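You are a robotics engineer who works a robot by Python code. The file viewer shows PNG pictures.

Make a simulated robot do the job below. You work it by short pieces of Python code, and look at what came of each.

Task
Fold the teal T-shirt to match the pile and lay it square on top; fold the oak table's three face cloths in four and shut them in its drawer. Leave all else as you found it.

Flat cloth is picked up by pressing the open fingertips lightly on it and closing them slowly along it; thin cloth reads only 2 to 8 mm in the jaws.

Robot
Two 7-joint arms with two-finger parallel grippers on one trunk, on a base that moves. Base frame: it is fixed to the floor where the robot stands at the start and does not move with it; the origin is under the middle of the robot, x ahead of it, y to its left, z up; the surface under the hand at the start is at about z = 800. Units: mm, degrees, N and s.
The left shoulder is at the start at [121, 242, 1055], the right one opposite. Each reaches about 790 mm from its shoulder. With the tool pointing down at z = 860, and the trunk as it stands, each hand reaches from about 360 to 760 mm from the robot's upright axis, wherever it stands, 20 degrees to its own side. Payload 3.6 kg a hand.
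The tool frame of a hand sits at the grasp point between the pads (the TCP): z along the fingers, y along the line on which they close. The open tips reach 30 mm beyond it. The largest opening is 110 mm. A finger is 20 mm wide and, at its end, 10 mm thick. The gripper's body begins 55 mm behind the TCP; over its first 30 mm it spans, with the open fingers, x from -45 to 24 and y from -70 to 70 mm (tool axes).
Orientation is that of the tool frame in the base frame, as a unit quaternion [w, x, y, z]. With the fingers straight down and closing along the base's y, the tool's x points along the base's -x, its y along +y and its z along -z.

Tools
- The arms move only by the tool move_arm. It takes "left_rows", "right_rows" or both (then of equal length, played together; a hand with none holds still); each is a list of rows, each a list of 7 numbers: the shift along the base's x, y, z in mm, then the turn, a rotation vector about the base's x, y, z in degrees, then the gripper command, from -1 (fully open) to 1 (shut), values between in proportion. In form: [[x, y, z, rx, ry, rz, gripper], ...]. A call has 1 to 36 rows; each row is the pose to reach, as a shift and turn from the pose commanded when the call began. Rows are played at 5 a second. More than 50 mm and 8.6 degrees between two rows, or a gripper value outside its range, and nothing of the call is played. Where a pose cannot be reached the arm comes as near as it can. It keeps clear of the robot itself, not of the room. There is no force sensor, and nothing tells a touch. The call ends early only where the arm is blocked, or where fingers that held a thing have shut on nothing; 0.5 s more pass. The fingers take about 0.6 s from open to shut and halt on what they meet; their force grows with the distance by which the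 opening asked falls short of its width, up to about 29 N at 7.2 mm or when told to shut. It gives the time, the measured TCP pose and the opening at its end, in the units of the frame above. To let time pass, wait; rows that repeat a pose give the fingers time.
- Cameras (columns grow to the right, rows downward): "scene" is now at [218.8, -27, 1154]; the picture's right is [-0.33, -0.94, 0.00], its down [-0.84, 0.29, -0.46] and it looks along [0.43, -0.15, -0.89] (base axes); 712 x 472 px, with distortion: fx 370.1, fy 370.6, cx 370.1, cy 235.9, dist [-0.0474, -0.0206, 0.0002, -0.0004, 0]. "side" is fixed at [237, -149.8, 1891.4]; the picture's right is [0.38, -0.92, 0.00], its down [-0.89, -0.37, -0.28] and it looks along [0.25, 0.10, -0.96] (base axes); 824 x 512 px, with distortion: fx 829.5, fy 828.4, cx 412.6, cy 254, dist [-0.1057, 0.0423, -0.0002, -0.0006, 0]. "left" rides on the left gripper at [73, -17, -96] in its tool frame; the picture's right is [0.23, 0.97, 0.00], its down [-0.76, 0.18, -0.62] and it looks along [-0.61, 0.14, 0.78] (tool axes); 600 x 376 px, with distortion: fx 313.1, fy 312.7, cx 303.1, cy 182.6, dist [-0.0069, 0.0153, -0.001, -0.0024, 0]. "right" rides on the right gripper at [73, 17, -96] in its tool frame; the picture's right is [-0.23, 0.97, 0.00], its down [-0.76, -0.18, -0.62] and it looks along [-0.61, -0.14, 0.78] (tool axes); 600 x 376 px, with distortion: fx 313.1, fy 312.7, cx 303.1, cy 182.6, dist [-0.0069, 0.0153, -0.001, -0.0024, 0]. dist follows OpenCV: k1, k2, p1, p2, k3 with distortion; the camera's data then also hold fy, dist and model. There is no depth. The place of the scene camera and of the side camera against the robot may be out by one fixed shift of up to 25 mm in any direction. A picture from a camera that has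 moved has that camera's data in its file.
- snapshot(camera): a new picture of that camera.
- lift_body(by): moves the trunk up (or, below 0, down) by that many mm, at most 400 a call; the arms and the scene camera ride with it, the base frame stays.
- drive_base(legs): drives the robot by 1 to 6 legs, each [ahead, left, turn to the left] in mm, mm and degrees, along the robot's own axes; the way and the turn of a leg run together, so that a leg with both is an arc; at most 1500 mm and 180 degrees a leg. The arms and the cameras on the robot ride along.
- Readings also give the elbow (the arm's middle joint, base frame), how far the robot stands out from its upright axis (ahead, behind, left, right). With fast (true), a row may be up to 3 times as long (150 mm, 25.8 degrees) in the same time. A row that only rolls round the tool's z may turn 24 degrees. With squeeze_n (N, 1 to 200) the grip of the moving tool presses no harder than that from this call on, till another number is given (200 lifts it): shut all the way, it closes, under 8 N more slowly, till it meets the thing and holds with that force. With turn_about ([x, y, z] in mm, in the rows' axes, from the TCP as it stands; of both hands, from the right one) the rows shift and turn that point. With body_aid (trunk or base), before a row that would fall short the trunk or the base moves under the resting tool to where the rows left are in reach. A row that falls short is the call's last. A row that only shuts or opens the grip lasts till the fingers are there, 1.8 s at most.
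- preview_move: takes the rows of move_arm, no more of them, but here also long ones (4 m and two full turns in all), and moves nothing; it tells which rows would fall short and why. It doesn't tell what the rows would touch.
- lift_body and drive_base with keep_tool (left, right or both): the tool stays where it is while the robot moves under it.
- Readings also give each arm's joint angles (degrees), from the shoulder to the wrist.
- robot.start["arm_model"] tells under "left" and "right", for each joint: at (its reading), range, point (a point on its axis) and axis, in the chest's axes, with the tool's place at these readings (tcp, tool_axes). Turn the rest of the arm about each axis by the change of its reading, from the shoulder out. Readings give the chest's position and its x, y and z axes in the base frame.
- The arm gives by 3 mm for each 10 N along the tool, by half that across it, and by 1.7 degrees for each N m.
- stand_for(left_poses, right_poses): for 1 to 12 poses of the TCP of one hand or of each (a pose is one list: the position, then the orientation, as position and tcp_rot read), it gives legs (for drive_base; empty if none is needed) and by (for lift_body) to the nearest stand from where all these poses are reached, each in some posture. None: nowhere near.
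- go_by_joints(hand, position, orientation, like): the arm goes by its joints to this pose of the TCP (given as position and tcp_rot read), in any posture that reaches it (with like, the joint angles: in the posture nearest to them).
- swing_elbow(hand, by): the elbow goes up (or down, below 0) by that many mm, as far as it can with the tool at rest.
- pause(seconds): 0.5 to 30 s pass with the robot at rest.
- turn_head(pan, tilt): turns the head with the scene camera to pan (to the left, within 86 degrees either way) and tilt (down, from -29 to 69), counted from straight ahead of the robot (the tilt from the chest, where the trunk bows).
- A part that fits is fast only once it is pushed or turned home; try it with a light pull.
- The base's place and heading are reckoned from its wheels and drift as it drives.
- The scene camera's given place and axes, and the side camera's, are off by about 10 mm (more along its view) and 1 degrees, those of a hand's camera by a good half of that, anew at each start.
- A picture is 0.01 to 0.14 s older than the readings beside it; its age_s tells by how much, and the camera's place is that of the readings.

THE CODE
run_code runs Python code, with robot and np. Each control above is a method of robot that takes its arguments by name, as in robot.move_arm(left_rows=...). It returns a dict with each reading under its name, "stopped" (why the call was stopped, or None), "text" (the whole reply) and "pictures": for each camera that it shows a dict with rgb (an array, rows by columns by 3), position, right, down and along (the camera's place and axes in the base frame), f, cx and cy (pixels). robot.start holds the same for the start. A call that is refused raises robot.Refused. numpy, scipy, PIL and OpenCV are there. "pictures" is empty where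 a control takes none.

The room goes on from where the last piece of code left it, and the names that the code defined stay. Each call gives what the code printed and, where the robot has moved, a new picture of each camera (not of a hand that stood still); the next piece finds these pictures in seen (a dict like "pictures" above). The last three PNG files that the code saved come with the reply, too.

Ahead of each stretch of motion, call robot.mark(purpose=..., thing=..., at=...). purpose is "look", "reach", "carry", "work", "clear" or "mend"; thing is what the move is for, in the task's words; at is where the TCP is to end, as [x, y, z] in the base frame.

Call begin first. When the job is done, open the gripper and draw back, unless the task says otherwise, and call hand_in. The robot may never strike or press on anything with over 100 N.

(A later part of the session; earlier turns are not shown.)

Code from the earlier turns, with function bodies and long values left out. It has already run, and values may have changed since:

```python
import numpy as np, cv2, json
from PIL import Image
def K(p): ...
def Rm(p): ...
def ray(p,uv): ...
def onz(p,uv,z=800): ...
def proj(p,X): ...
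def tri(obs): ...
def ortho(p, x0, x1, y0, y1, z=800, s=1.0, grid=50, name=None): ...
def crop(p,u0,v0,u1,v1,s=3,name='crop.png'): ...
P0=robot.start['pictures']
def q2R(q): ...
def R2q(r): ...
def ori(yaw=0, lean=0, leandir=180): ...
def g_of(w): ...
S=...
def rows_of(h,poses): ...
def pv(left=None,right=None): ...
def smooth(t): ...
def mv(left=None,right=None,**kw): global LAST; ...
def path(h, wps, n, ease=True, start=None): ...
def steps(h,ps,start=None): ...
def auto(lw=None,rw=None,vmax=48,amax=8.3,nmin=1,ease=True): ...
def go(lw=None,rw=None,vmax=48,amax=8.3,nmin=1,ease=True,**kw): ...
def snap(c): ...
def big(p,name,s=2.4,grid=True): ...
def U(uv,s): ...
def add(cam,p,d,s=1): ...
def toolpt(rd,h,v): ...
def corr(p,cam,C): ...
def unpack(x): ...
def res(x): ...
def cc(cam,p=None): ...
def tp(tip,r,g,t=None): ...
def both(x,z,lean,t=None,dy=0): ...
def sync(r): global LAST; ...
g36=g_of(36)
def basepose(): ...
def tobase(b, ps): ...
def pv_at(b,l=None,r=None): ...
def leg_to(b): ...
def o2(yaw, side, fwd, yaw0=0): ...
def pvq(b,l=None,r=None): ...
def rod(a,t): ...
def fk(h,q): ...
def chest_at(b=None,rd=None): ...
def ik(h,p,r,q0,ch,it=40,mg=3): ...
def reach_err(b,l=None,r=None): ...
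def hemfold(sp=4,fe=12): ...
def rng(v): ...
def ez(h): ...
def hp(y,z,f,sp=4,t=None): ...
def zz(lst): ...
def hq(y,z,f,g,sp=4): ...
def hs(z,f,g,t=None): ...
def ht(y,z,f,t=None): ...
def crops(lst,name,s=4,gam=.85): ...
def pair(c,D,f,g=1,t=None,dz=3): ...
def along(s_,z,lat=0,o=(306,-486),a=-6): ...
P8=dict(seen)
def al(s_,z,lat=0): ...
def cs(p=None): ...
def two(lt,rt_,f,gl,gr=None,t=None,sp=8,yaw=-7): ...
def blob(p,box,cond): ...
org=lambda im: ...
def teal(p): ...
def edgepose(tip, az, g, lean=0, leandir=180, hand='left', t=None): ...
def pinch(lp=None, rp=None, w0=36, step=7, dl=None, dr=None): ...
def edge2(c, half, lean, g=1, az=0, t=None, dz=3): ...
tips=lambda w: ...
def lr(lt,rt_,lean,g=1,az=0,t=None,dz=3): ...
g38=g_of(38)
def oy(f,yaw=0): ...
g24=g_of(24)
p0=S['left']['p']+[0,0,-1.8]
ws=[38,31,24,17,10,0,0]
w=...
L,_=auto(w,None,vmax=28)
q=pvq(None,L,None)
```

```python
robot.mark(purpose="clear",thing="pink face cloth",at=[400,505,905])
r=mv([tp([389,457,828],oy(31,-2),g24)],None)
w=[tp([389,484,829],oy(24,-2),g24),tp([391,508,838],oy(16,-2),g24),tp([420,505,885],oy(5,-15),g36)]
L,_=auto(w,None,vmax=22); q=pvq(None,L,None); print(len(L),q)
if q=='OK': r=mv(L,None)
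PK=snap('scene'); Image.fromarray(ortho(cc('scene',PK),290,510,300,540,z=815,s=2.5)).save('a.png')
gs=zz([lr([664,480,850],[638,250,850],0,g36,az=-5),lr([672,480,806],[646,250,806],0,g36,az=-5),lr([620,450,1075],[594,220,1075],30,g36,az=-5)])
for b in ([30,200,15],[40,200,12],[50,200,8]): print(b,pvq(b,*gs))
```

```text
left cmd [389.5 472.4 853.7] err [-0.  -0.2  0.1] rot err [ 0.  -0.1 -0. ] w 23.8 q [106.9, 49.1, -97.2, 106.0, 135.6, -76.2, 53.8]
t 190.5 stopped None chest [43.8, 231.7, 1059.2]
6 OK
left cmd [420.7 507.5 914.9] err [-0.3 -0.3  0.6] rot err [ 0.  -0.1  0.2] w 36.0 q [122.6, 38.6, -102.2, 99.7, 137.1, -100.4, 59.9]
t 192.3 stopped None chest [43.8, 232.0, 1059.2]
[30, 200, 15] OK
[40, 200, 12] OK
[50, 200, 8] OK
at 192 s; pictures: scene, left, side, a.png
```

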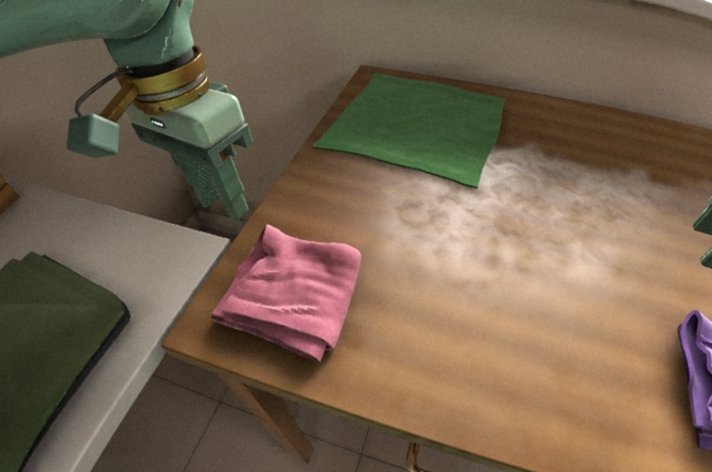

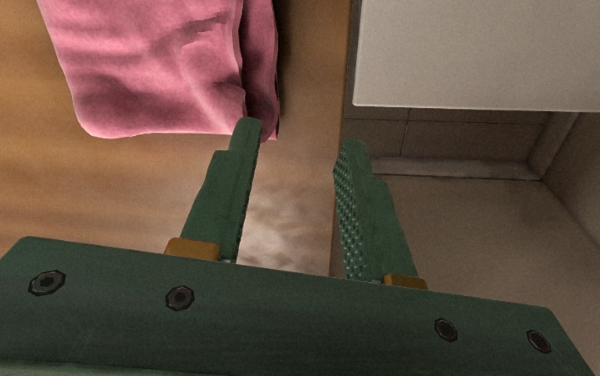

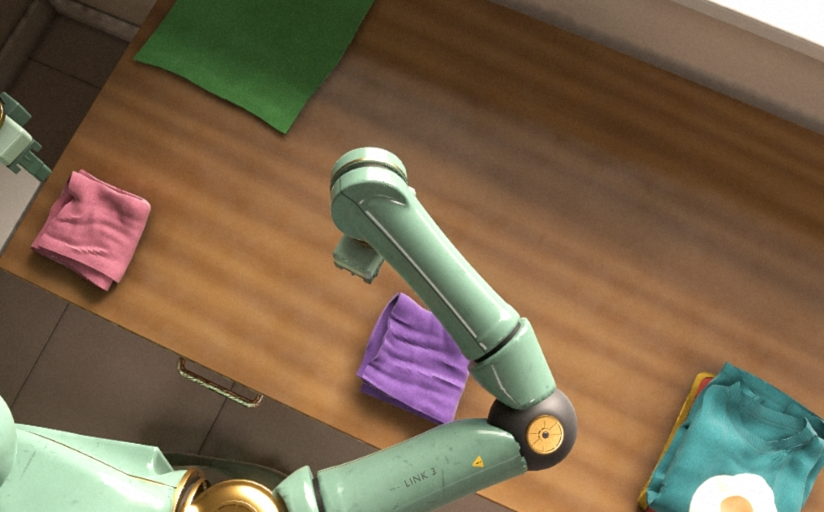

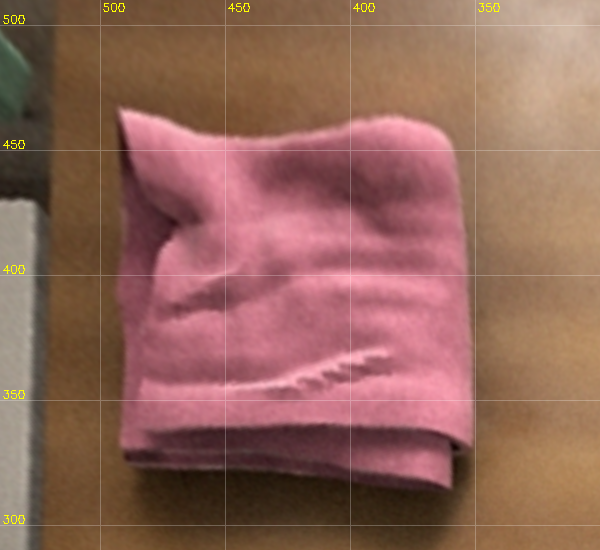

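```python
robot.mark(purpose="reach",thing="green face cloth (near corners)",at=[664,480,880])
r=robot.drive_base(legs=[leg_to([35,200,13])]); sync(r)
a,b=lr([664,480,850],[638,250,850],0,g36); a=edgepose([664,480,853],-1,g36); b=edgepose([638,250,847],-10,g36,hand='right')
L,Rr=auto([a],[b]); q=pvq(None,L,Rr); print(len(L),q)
if q=='OK':
    r=mv(L,Rr)
    Image.fromarray(np.hstack([ortho(c,580,760,190,540,z=z,s=1.5) for c,z in ((cc('left',snap('left')),810),(cc('scene',snap('scene')),807),(cc('right',snap('right')),805))])).save('a.png')
```

```text
base [35.1, 201.1, 13.3] L [522.6, 485.6, 915.8] R [564.6, -3.5, 940.6] chest [136.2, 224.1, 1059.4] stopped None
12 OK
left cmd [664. 480. 883.] err [ 0.5 -0.2 -0.2] rot err [-0.1 -0.1  0.1] w 36.0 q [106.2, 13.3, -84.7, 52.0, 124.9, -115.2, -27.3]
right cmd [638. 250. 877.] err [ 0.5  0.1 -0.7] rot err [0.1 0.1 0.3] w 36.0 q [93.8, 17.4, -67.5, 79.2, 123.6, -133.7, 39.6]
t 197.1 stopped None chest [136.7, 224.3, 1059.5]
at 197 s; pictures: scene, right, left, side, a.png
```

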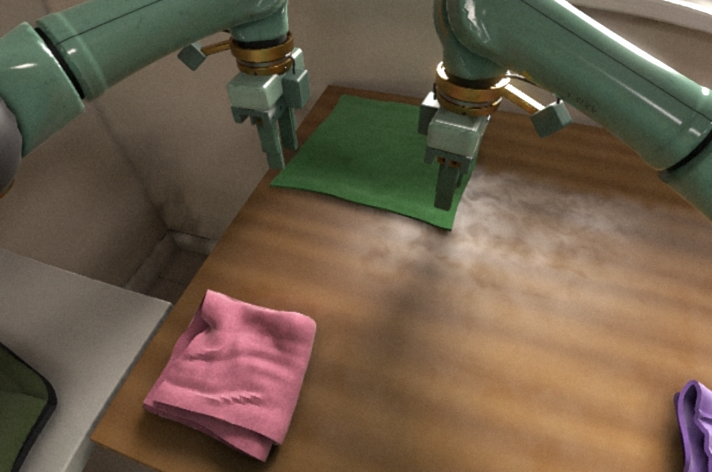

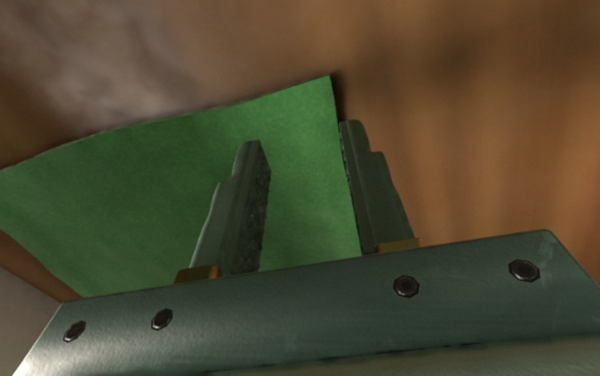

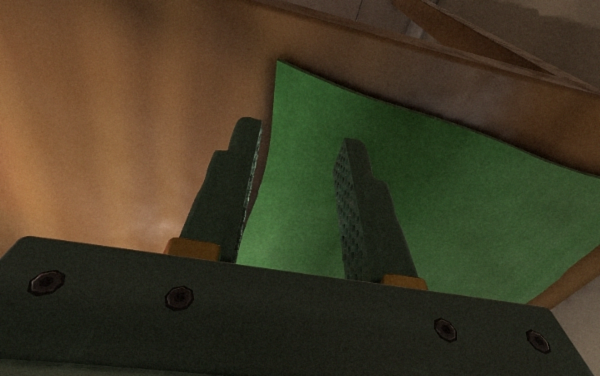

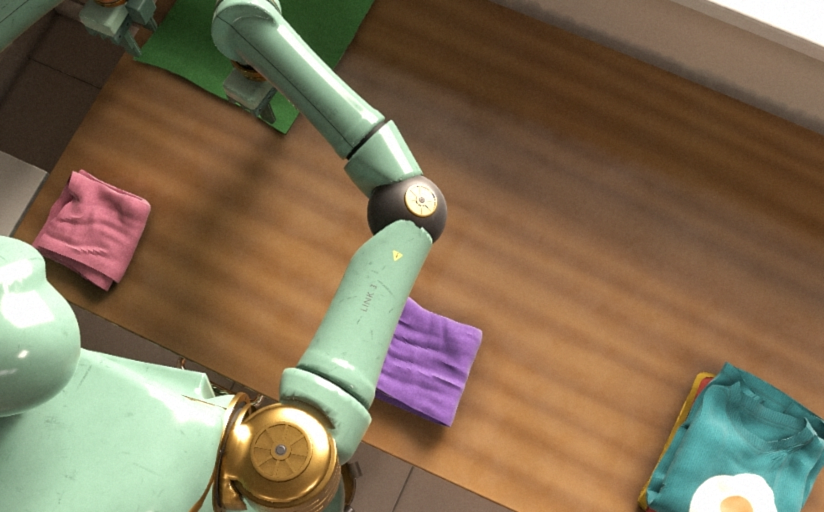

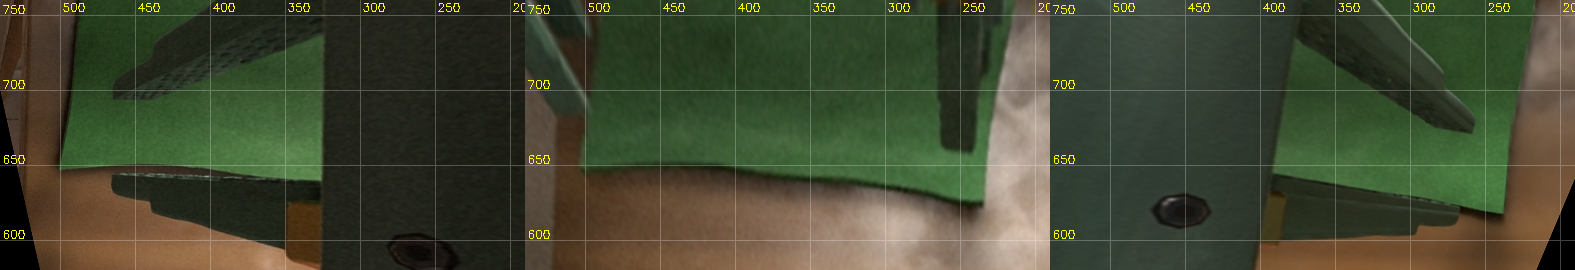

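```python
lw=[edgepose([664,478,823],-2,g36,t=.55),edgepose([664,478,806.3],-2,g36,t=1)]
rw=[edgepose([636,255,817],-9,g36,hand='right',t=.55),edgepose([636,255,800.5],-9,g36,hand='right',t=1)]
r=go(lw,rw,nmin=4); print(ez('left'),ez('right'))
if 1.2<ez('left')<6 and 1.2<ez('right')<6:
    r=pinch(1,1,36,dl=[8,0,0],dr=[8,-1,0])
```

```text
left cmd [664.  478.  836.3] err [0.5 0.2 2.9] rot err [-0.  -0.2  0.1] w 36.0 q [101.5, 13.0, -84.4, 51.7, 118.8, -109.9, -31.3]
right cmd [636.  255.  830.5] err [ 0.3 -0.1  2.4] rot err [ 0.1 -0.2 -0.1] w 36.0 q [87.9, 16.4, -66.6, 78.6, 115.1, -129.3, 34.9]
t 198.3 stopped None chest [135.2, 223.8, 1060.1]
2.900000000000091 2.400000000000091
left cmd [672.  478.  836.3] err [-0.7  0.   2.9] rot err [ 0.2 -0.2 -0.1] w 5.4 q [101.6, 11.0, -84.1, 47.8, 118.4, -110.0, -33.3]
right cmd [644.  254.  830.5] err [-1.   0.1  2.8] rot err [ 0.3 -0.2 -0.1] w 7.1 q [88.1, 16.0, -66.1, 76.9, 114.5, -129.1, 33.4]
t 199.3 stopped None chest [135.2, 223.9, 1059.8]
at 199 s; pictures: scene, right, left, side
```

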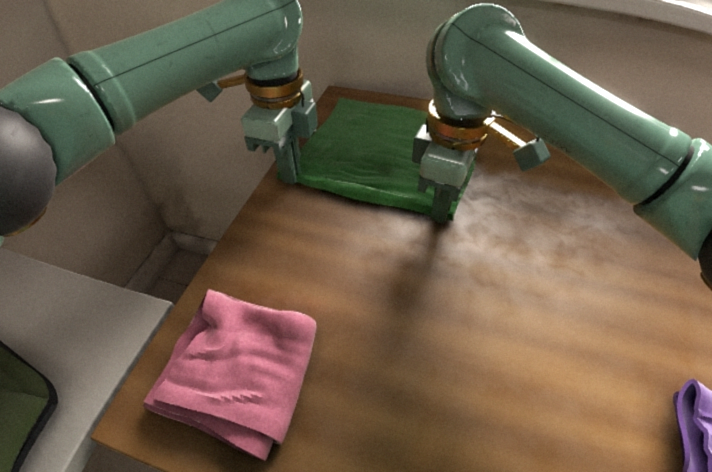

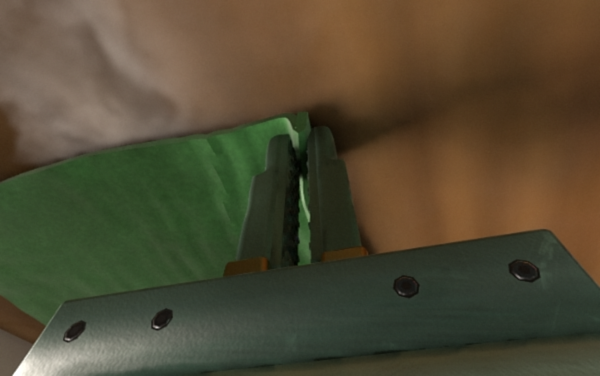

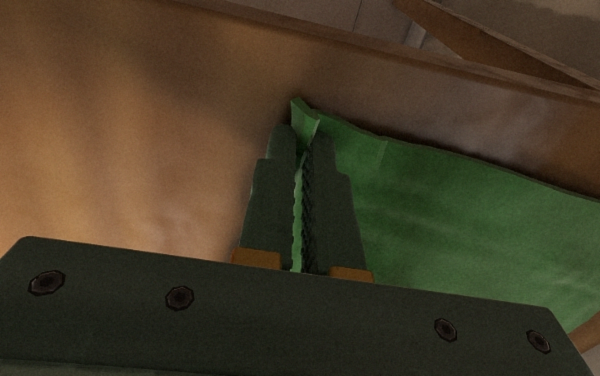

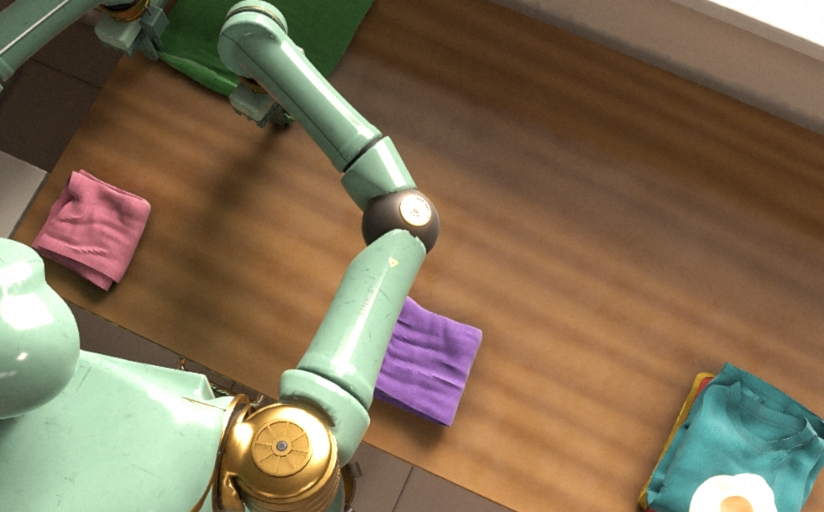

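```python
half=112.6
w=[edge2([655,364,880],half,4,az=-7),edge2([630,350,1000],half,16,az=-1),edge2([580,325,1110],half,30,az=13)]
L,Rr=auto(*zz(w),vmax=38); q=pvq(None,L,Rr); print(len(L),q)
if q=='OK':
    robot.mark(purpose="carry",thing="green face cloth (to the table's front)",at=[460,280,1135])
    r=mv(L,Rr)
    if not r['stopped'] and min(r['left_width'],r['right_width'])>1.5:
        r=robot.drive_base(legs=[leg_to([-90,192,-2])]); sync(r); print(r['left_width'],r['right_width'])
        Image.fromarray(ortho(cc('scene',snap('scene')),240,620,-180,540,z=808,s=1.6)).save('a.png')
```

```text
12 OK
left cmd [ 540.1  431.3 1139. ] err [0.3 0.6 0.1] rot err [ 0.2  0.2 -0.1] w 4.4 q [141.2, 29.5, -86.3, 99.7, 134.3, -117.1, 19.4]
right cmd [ 590.7  211.9 1133. ] err [ 0.5 -0.3 -0.1] rot err [0.3 0.1 0.1] w 6.1 q [126.8, 28.4, -68.5, 101.5, 137.1, -138.0, 33.4]
t 202.2 stopped None chest [136.8, 224.2, 1059.5]
base [-89.8, 188.3, -1.8] L [456.9, 281.4, 1138.2] R [448.1, 55.5, 1132.2] chest [12.9, 186.9, 1059.4] stopped None
4.4 6.1
at 204 s; pictures: scene, right, left, side, a.png
```

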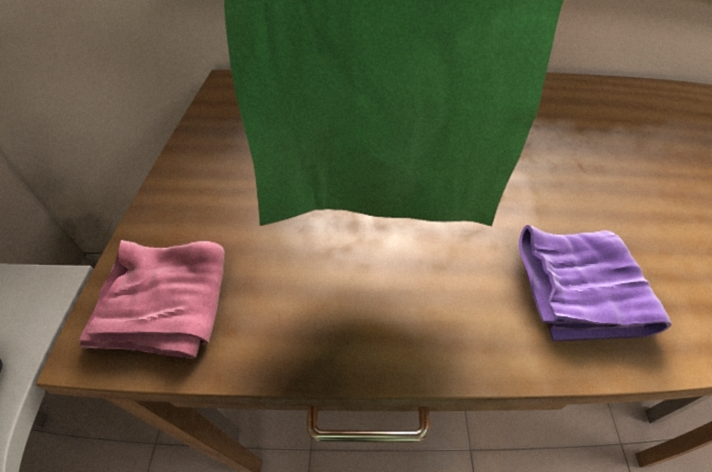

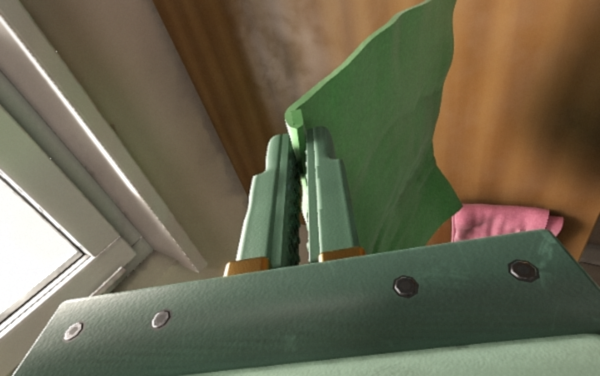

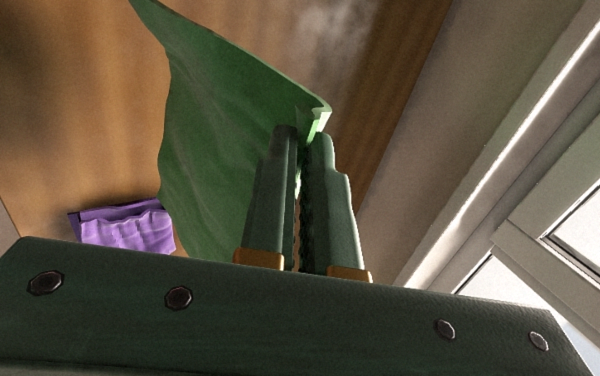

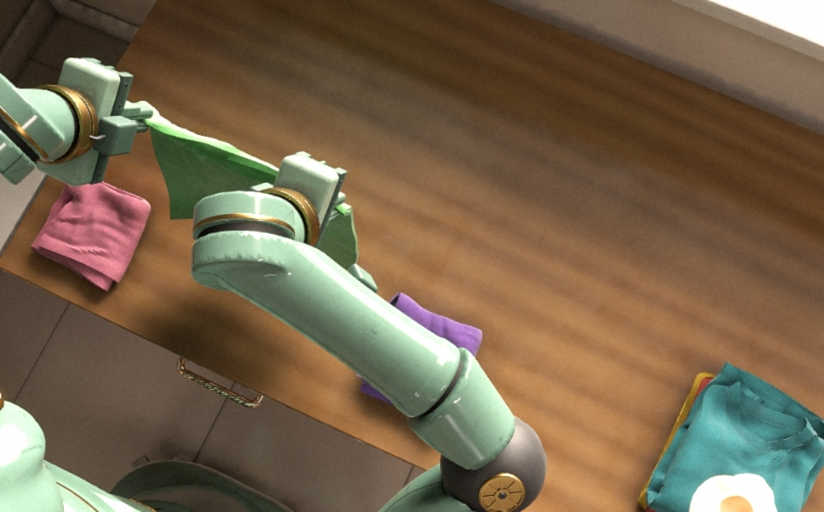

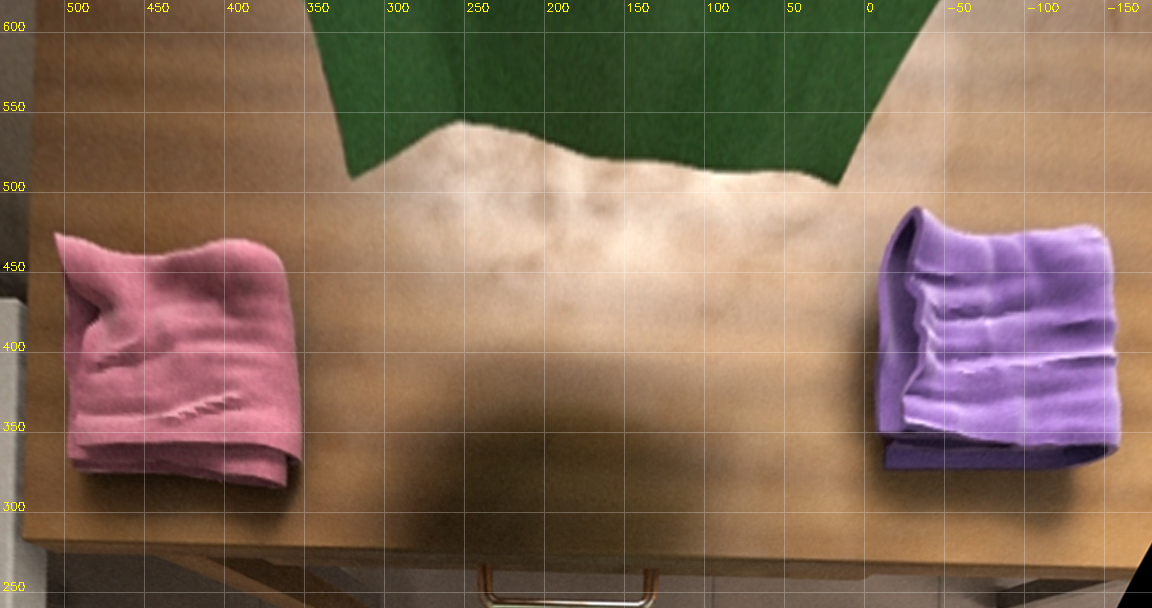

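```python
P15=dict(seen)
w=[edge2([395,172,1098],half,23,az=-2),edge2([335,175,1064],half,12,az=-2),edge2([362,174,1028],half,8,az=-2),edge2([455,171,956],half,2,az=-2),edge2([530,168,886],half,-2,az=-2),edge2([560,167,850],half,-3,az=-2)]
L,Rr=auto(*zz(w),vmax=30); q=pvq(None,L,Rr); print(len(L),q)
if q=='OK':
    robot.mark(purpose="work",thing="green face cloth (lay flat)",at=list(L[-1][0]))
    r=mv(L,Rr)
    Image.fromarray(np.hstack([ortho(c,250,640,-10,360,z=808,s=1.8) for c in (cc('scene',snap('scene')),cc('side',snap('side')))])).save('a.png')
```

```text
20 OK
left cmd [565.5 279.5 883. ] err [-0.7 -0.4 -0.1] rot err [-0.1  0.  -0.1] w 4.4 q [109.5, 13.8, -92.1, 57.0, 132.5, -113.1, -9.7]
right cmd [557.6  54.4 877. ] err [-0.3 -0.1  0. ] rot err [ 0.4 -0.3  0.1] w 4.1 q [97.3, 12.3, -67.3, 57.7, 120.7, -131.1, -0.3]
t 212.7 stopped None chest [12.6, 186.9, 1059.6]
at 213 s; pictures: scene, right, left, side, a.png
```

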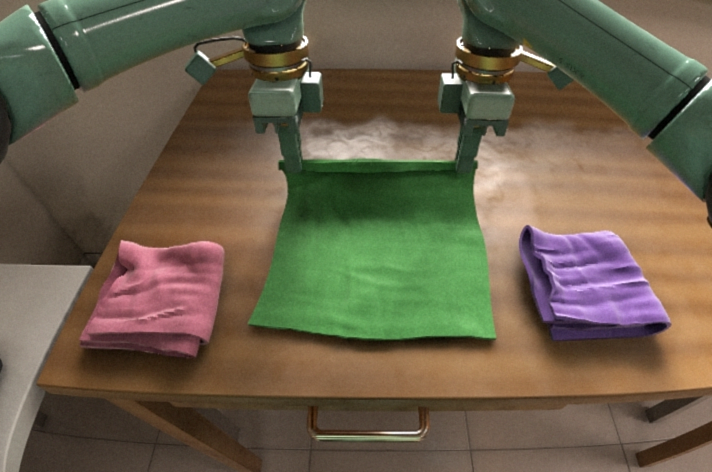

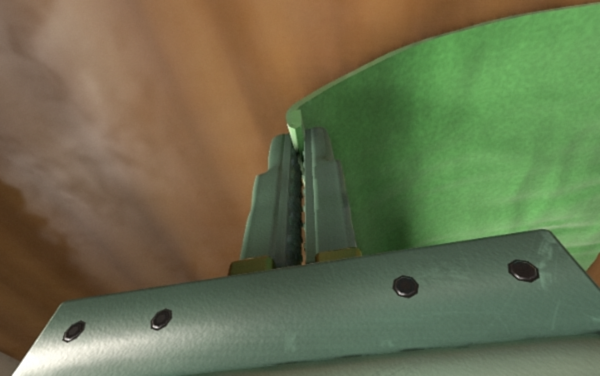

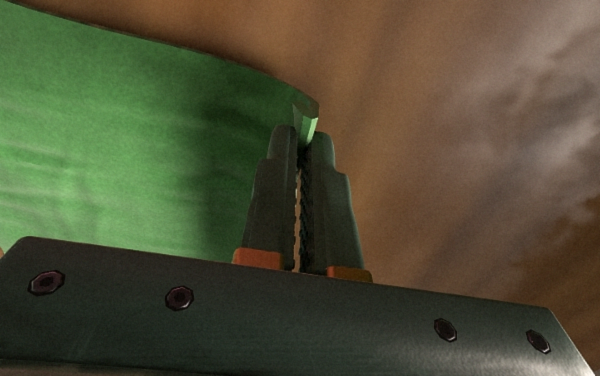

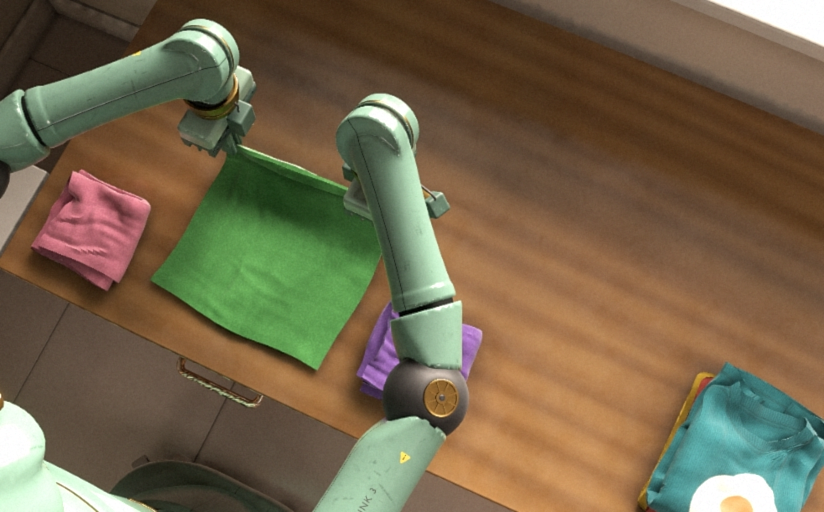

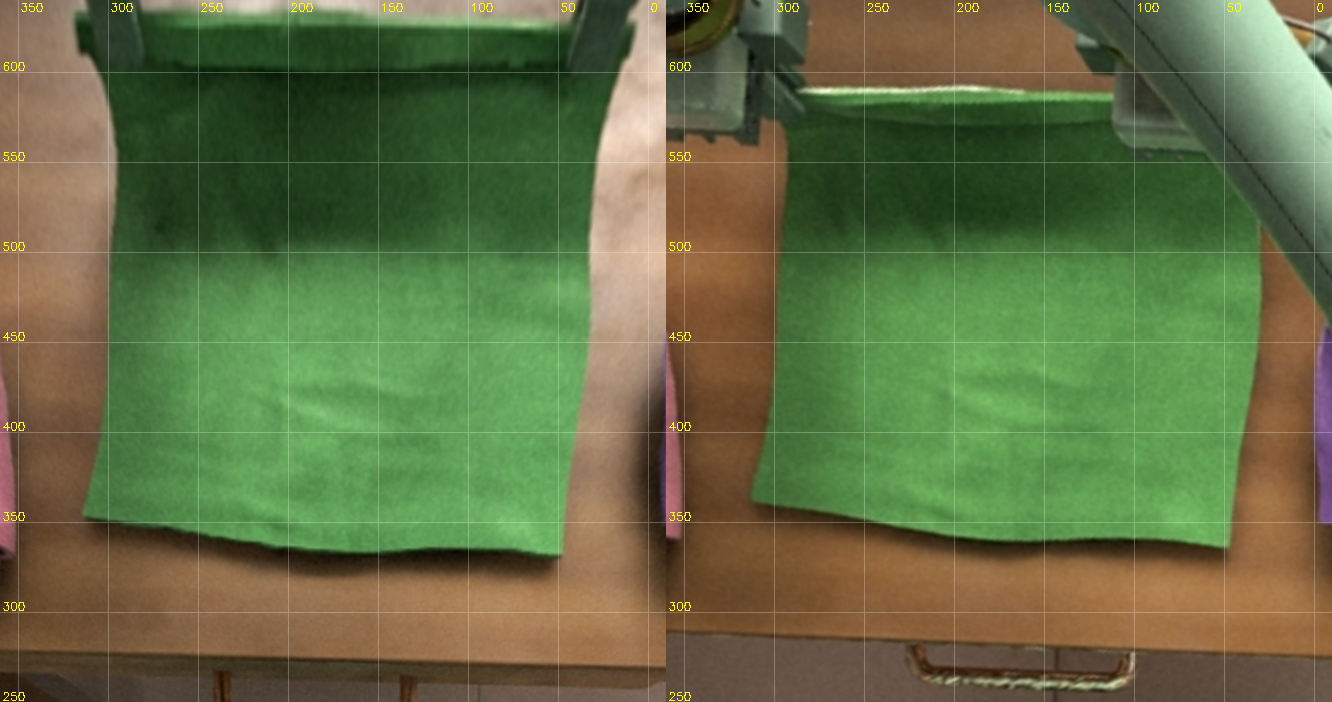

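```python
w=[lr([535,281,885],[524,56,885],4,az=-3),lr([468,285,905],[452,61,905],13,az=-4),lr([405,289,880],[384,65,880],23,az=-5),lr([374,291,832],[350,67,832],28,az=-6)]
L,Rr=auto(*zz(w),vmax=30); q=pvq(None,L,Rr); print(len(L),q)
if q=='OK':
    robot.mark(purpose="work",thing="green face cloth (first fold)",at=list(L[-1][0]))
    r=mv(L,Rr)
    Image.fromarray(np.hstack([ortho(c,290,510,-10,360,z=812,s=1.8) for c in (cc('scene',snap('scene')),cc('side',snap('side')))])).save('a.png')
```

```text
12 OK
left cmd [360.  292.5 861.5] err [-1.4 -0.3 -0.1] rot err [ 0.   0.1 -0. ] w 4.4 q [113.0, 37.2, -102.3, 139.4, 91.5, -103.1, 43.5]
right cmd [336.   68.5 855.5] err [-1.2  0.   0.8] rot err [0.3 0.1 0.1] w 4.1 q [97.0, 32.6, -88.3, 140.0, 101.8, -129.1, 63.4]
t 215.5 stopped None chest [12.6, 186.8, 1059.5]
at 215 s; pictures: scene, right, left, side, a.png
```

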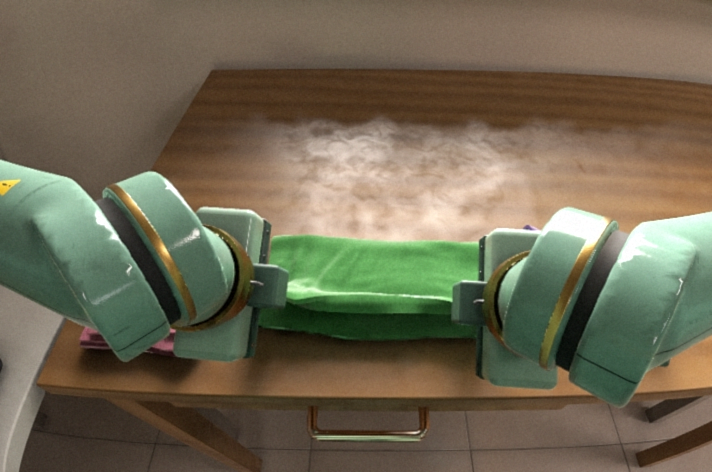

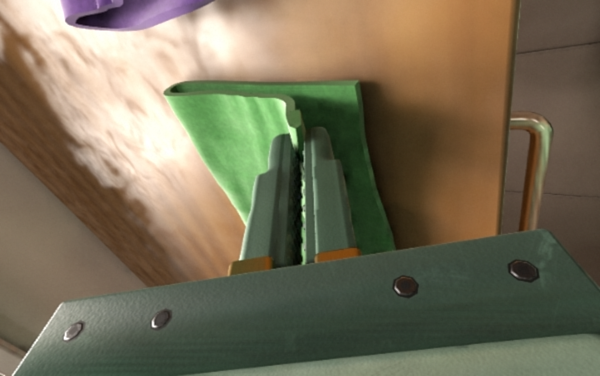

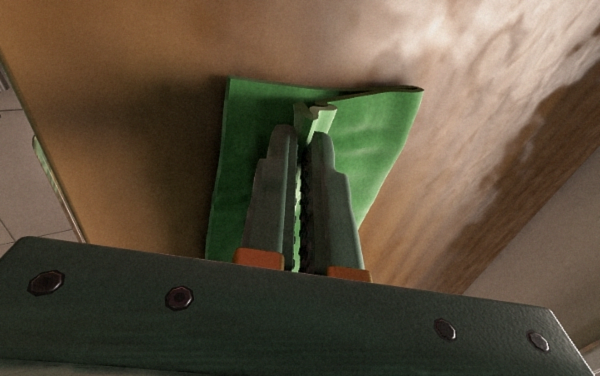

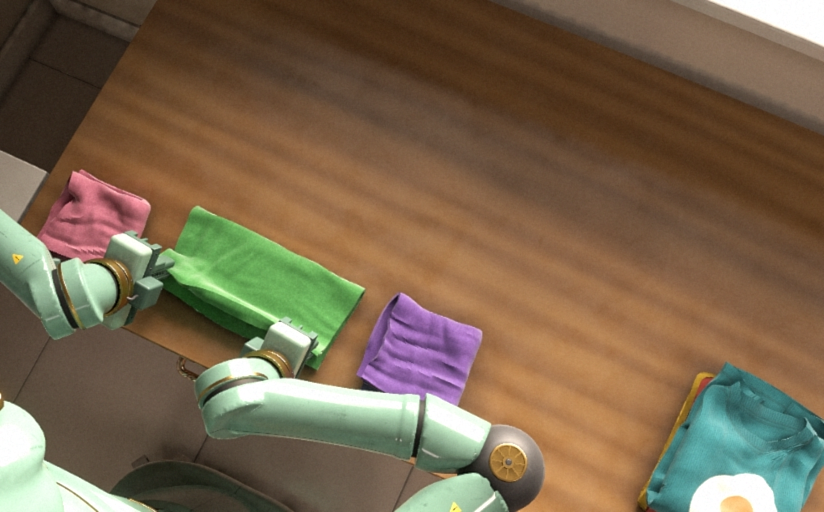

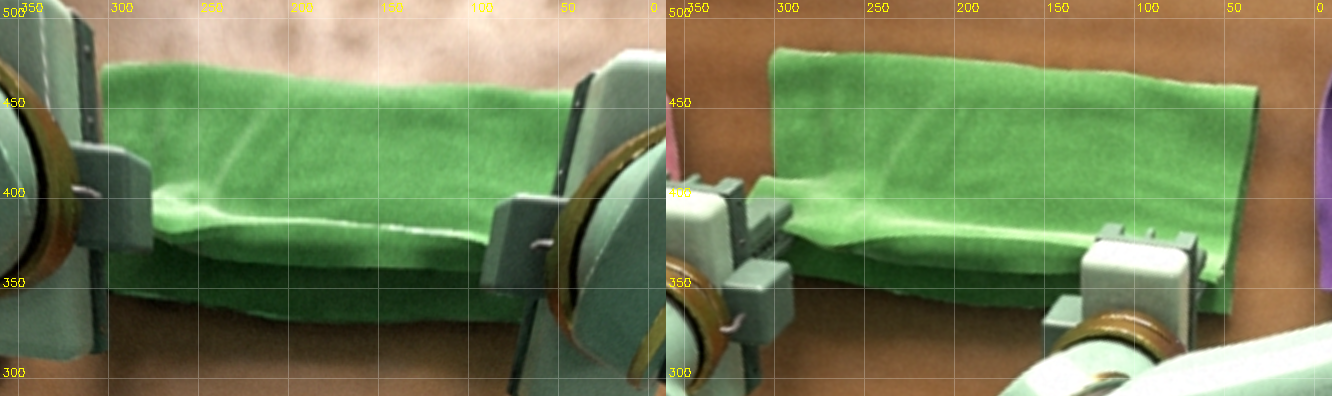

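```python
robot.mark(purpose="clear",thing="green face cloth",at=[340,292,875])
g30=g_of(30)
a,b=lr([374,291,833],[350,67,833],27,g30,az=-6); r=mv([a],[b])
a,b=lr([352,293,842],[330,69,842],18,g30,az=-6,t=.2)
lw=[a,tp([362,235,878],ori(-68,6),g36,.5),tp([395,60,855],oy(-3,-6),g38,1)]
rw=[b,edgepose([350,-20,890],-6,g36,5,hand='right',t=.5),edgepose([380,-200,915],-10,g36,0,hand='right',t=1)]
L,Rr=auto(lw,rw); q=pvq(None,L,Rr); print(len(L),q)
if q=='OK':
    robot.mark(purpose="reach",thing="green face cloth (right end)",at=list(L[-1][0]))
    r=mv(L,Rr)
    Image.fromarray(np.hstack([ortho(c,290,510,-10,360,z=z,s=1.8) for c,z in ((cc('scene',snap('scene')),812),(cc('left',snap('left')),813))])).save('a.png')
```

```text
left cmd [360.5 292.4 862.7] err [-0.6  0.1  0.5] rot err [ 0.   0.  -0.1] w 30.3 q [113.3, 37.4, -101.8, 138.8, 92.8, -102.5, 42.2]
right cmd [336.5  68.4 856.7] err [-1.   0.4  0.3] rot err [-0.  -0.1  0.2] w 30.3 q [97.3, 32.5, -88.0, 139.3, 102.9, -128.8, 62.7]
t 216.3 stopped None chest [12.5, 186.9, 1059.5]
19 OK
left cmd [394.8  58.4 885. ] err [-0.5 -0.4  0.2] rot err [-0.1  0.2  0. ] w 36.4 q [124.3, -12.6, -108.1, 72.3, 141.4, -93.6, 103.2]
right cmd [ 380. -200.  945.] err [-0.5  0.3  0.7] rot err [-0.2 -0.1  0.2] w 36.0 q [101.5, 70.6, -68.6, 110.0, 144.3, -134.9, 7.7]
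t 220.6 stopped None chest [12.6, 187.0, 1059.5]
at 221 s; pictures: scene, right, left, side, a.png
```

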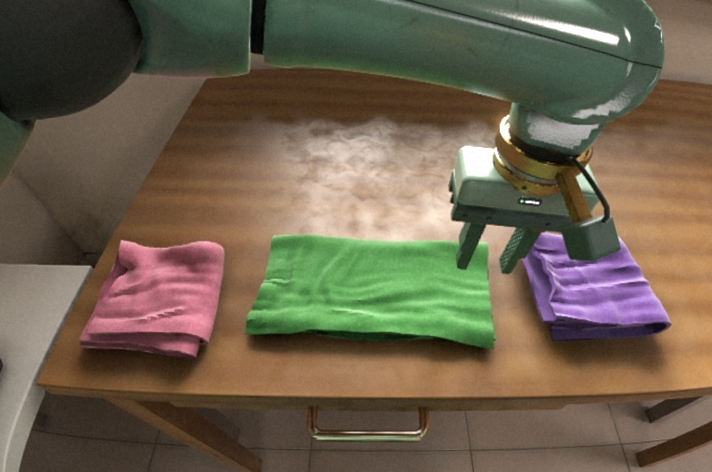

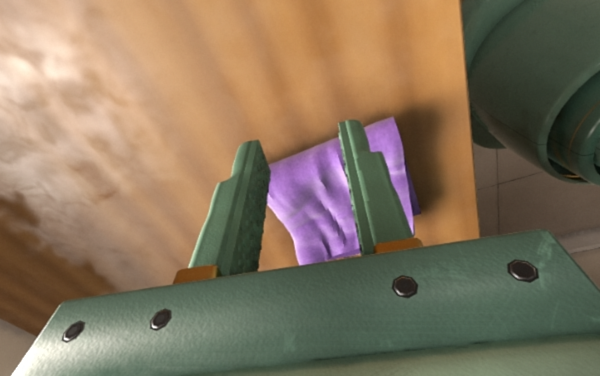

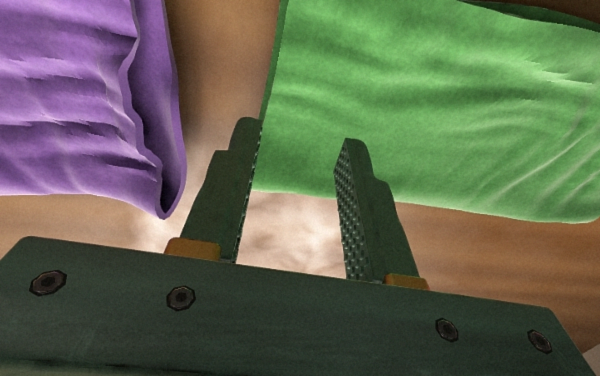

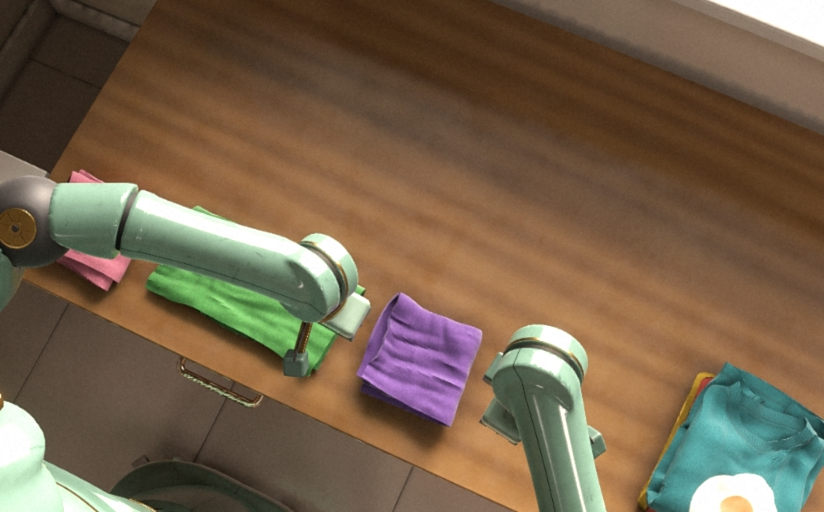

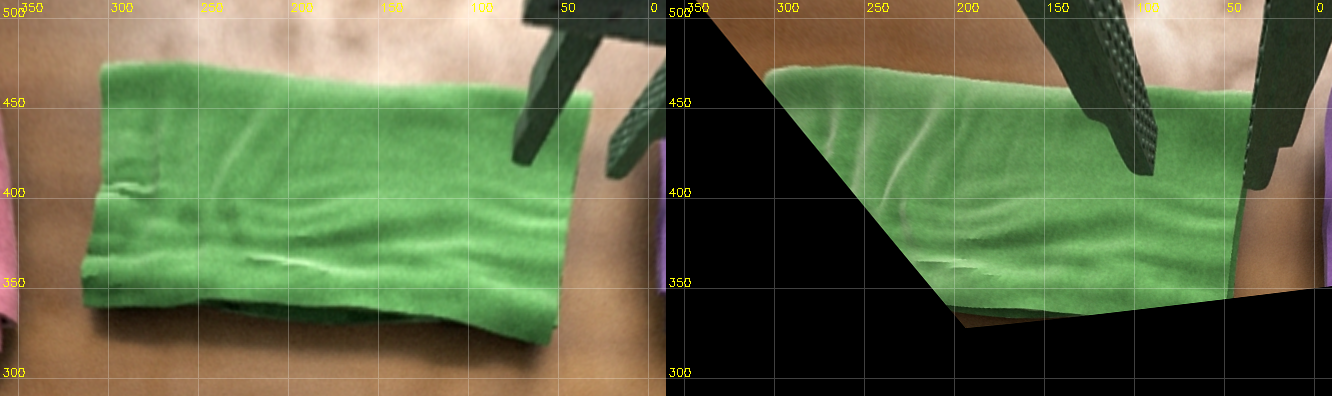

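```python
r=go([tp([391,56,826],oy(-4,-7),g38,.55),tp([391,56,805.6],oy(-4,-7),g38,1)],None,nmin=4); print(ez('left'))
if 1.2<ez('left')<6:
    r=pinch(1,None,38,dl=[1,8,0])
    Image.fromarray(np.hstack([ortho(c,290,510,-10,360,z=z,s=1.8) for c,z in ((cc('scene',snap('scene')),812),(cc('left',snap('left')),813))])).save('a.png')
```

```text
left cmd [390.7  53.9 835.5] err [-0.5 -0.6  1.7] rot err [ 0.1 -0.2 -0. ] w 36.4 q [119.1, -14.9, -111.1, 71.3, 135.6, -90.1, 102.7]
t 221.8 stopped None chest [12.1, 186.5, 1059.6]
1.6730784922052635
left cmd [391.7  61.9 835.5] err [-0.7 -2.1  2.4] rot err [ 0.1 -0.3 -0.1] w 6.5 q [119.5, -13.6, -111.1, 73.1, 135.2, -89.7, 102.8]
t 223.1 stopped None chest [12.1, 186.2, 1059.5]
at 223 s; pictures: scene, left, side, a.png
```

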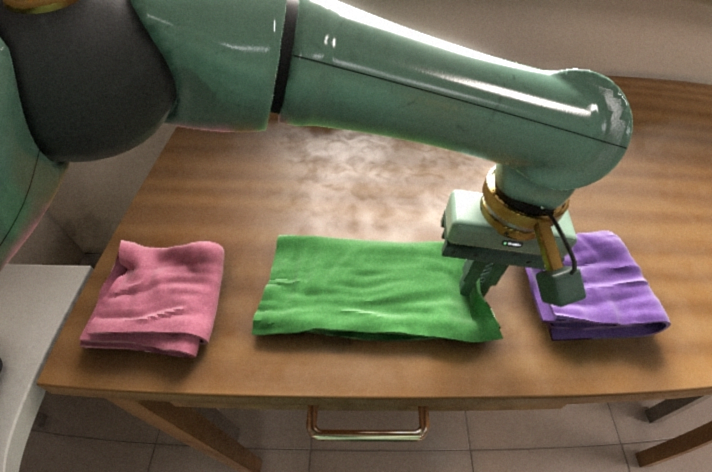

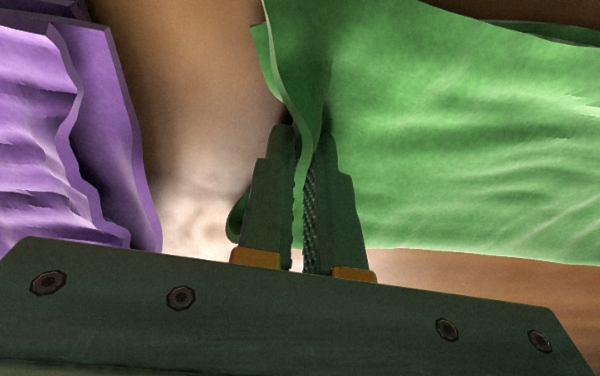

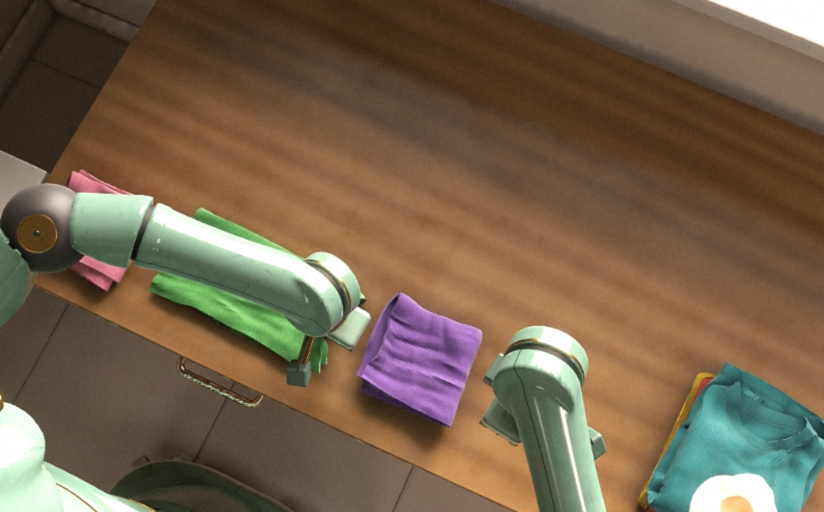

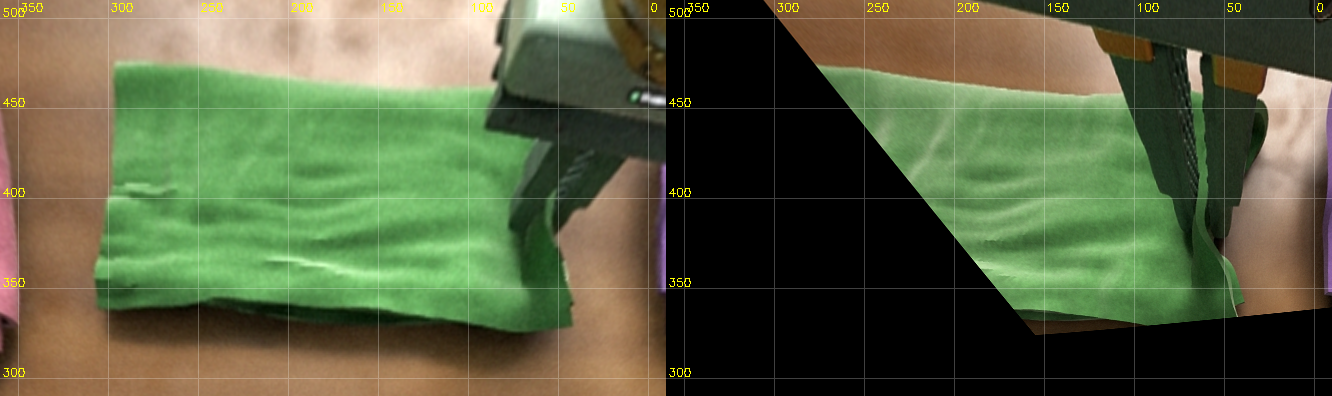

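```python
w=[tp([393,74,845],oy(0,-7),1),tp([396,116,890],oy(6,-6),1),tp([400,177,905],oy(14,-5),1),tp([404,240,877],oy(24,-4),1),tp([406,272,826],oy(32,-4),1)]
L,_=auto(w,None,vmax=28); q=pvq(None,L,None); print(len(L),q)
if q=='OK':
    robot.mark(purpose="work",thing="green face cloth (second fold)",at=list(L[-1][0]))
    r=mv(L,None); print(r['left_elbow'])
    Image.fromarray(np.hstack([ortho(c,290,510,120,360,z=z,s=2.2) for c,z in ((cc('scene',snap('scene')),812),(cc('left',snap('left')),815))])).save('a.png')
```

```text
15 OK
left cmd [407.1 287.9 851.4] err [-0.1  0.4  0.5] rot err [ 0.1 -0.2 -0.1] w 6.1 q [105.7, 49.6, -96.6, 113.5, 121.7, -65.6, 73.7]
t 226.5 stopped None chest [12.5, 186.7, 1059.4]
[271.0, 638.0, 1048.1]
at 227 s; pictures: scene, left, side, a.png
```

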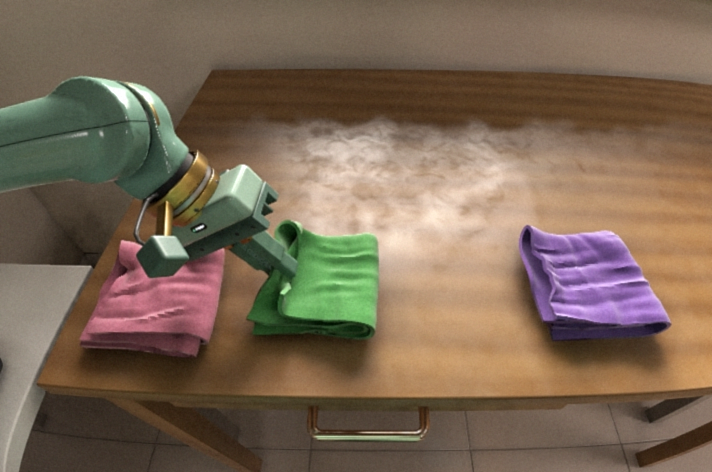

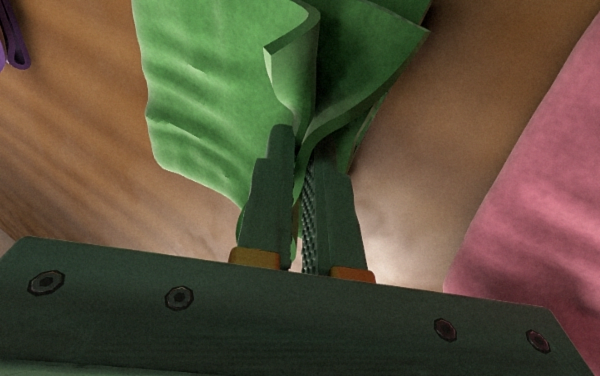

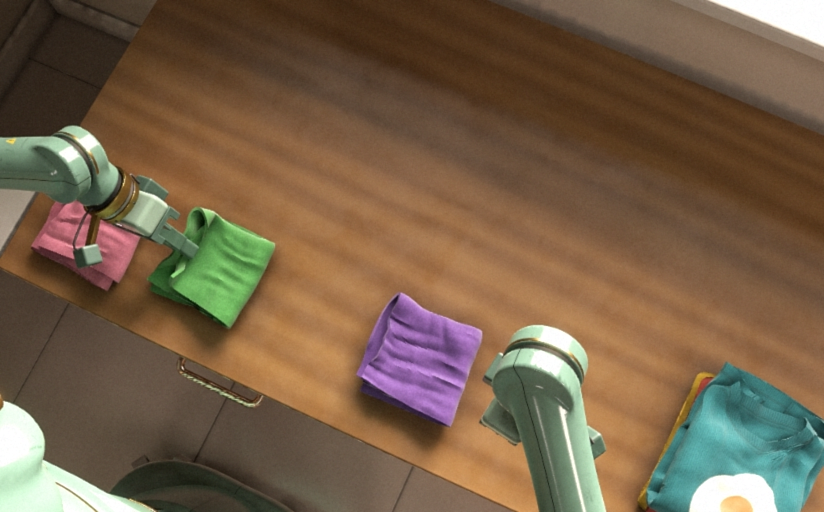

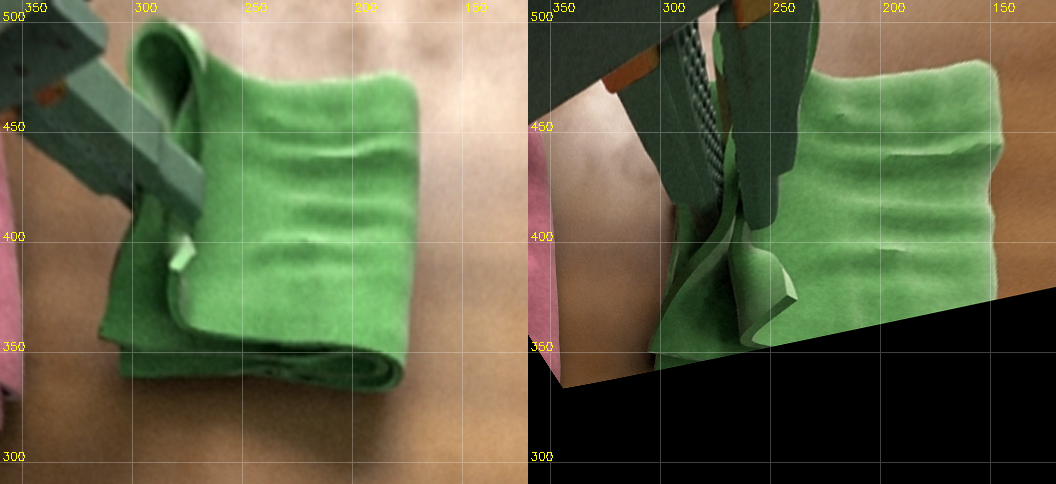

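```python
robot.mark(purpose="clear",thing="green face cloth",at=[390,325,915])
r=mv([tp([406,274,828],oy(31,-4),g24)],None)
w=[tp([408,299,830],oy(24,-4),g24),tp([409,321,842],oy(15,-4),g24),tp([395,328,890],oy(4,-8),g36)]
L,_=auto(w,None,vmax=22); q=pvq(None,L,None); print(len(L),q)
if q=='OK': r=mv(L,None)
sc_=snap('scene'); sd_=snap('side')
Image.fromarray(ortho(cc('scene',sc_),230,510,-180,540,z=815,s=1.8)).save('a.png')
crops([(sc_,(160,380,600,472))],'b.png',3.4,.6)
crops([(P8['side'],(160,340,290,425)),(P0['scene'],(90,395,250,472))],'c.png',5,.6)
```

```text
left cmd [407.1 289.4 853.7] err [-0.7  0.3 -0.1] rot err [ 0.  -0.1 -0.1] w 24.1 q [106.5, 49.5, -96.9, 113.8, 121.8, -66.5, 74.7]
t 227.3 stopped None chest [12.6, 186.6, 1059.4]
6 OK
left cmd [395.3 330.1 919.9] err [-0.8  0.2  0.5] rot err [-0.2  0.1 -0. ] w 36.0 q [127.7, 42.3, -104.9, 115.5, 134.5, -95.0, 92.6]
t 229.1 stopped None chest [12.6, 186.5, 1059.4]
at 229 s; pictures: scene, left, side, a.png, b.png, c.png
```

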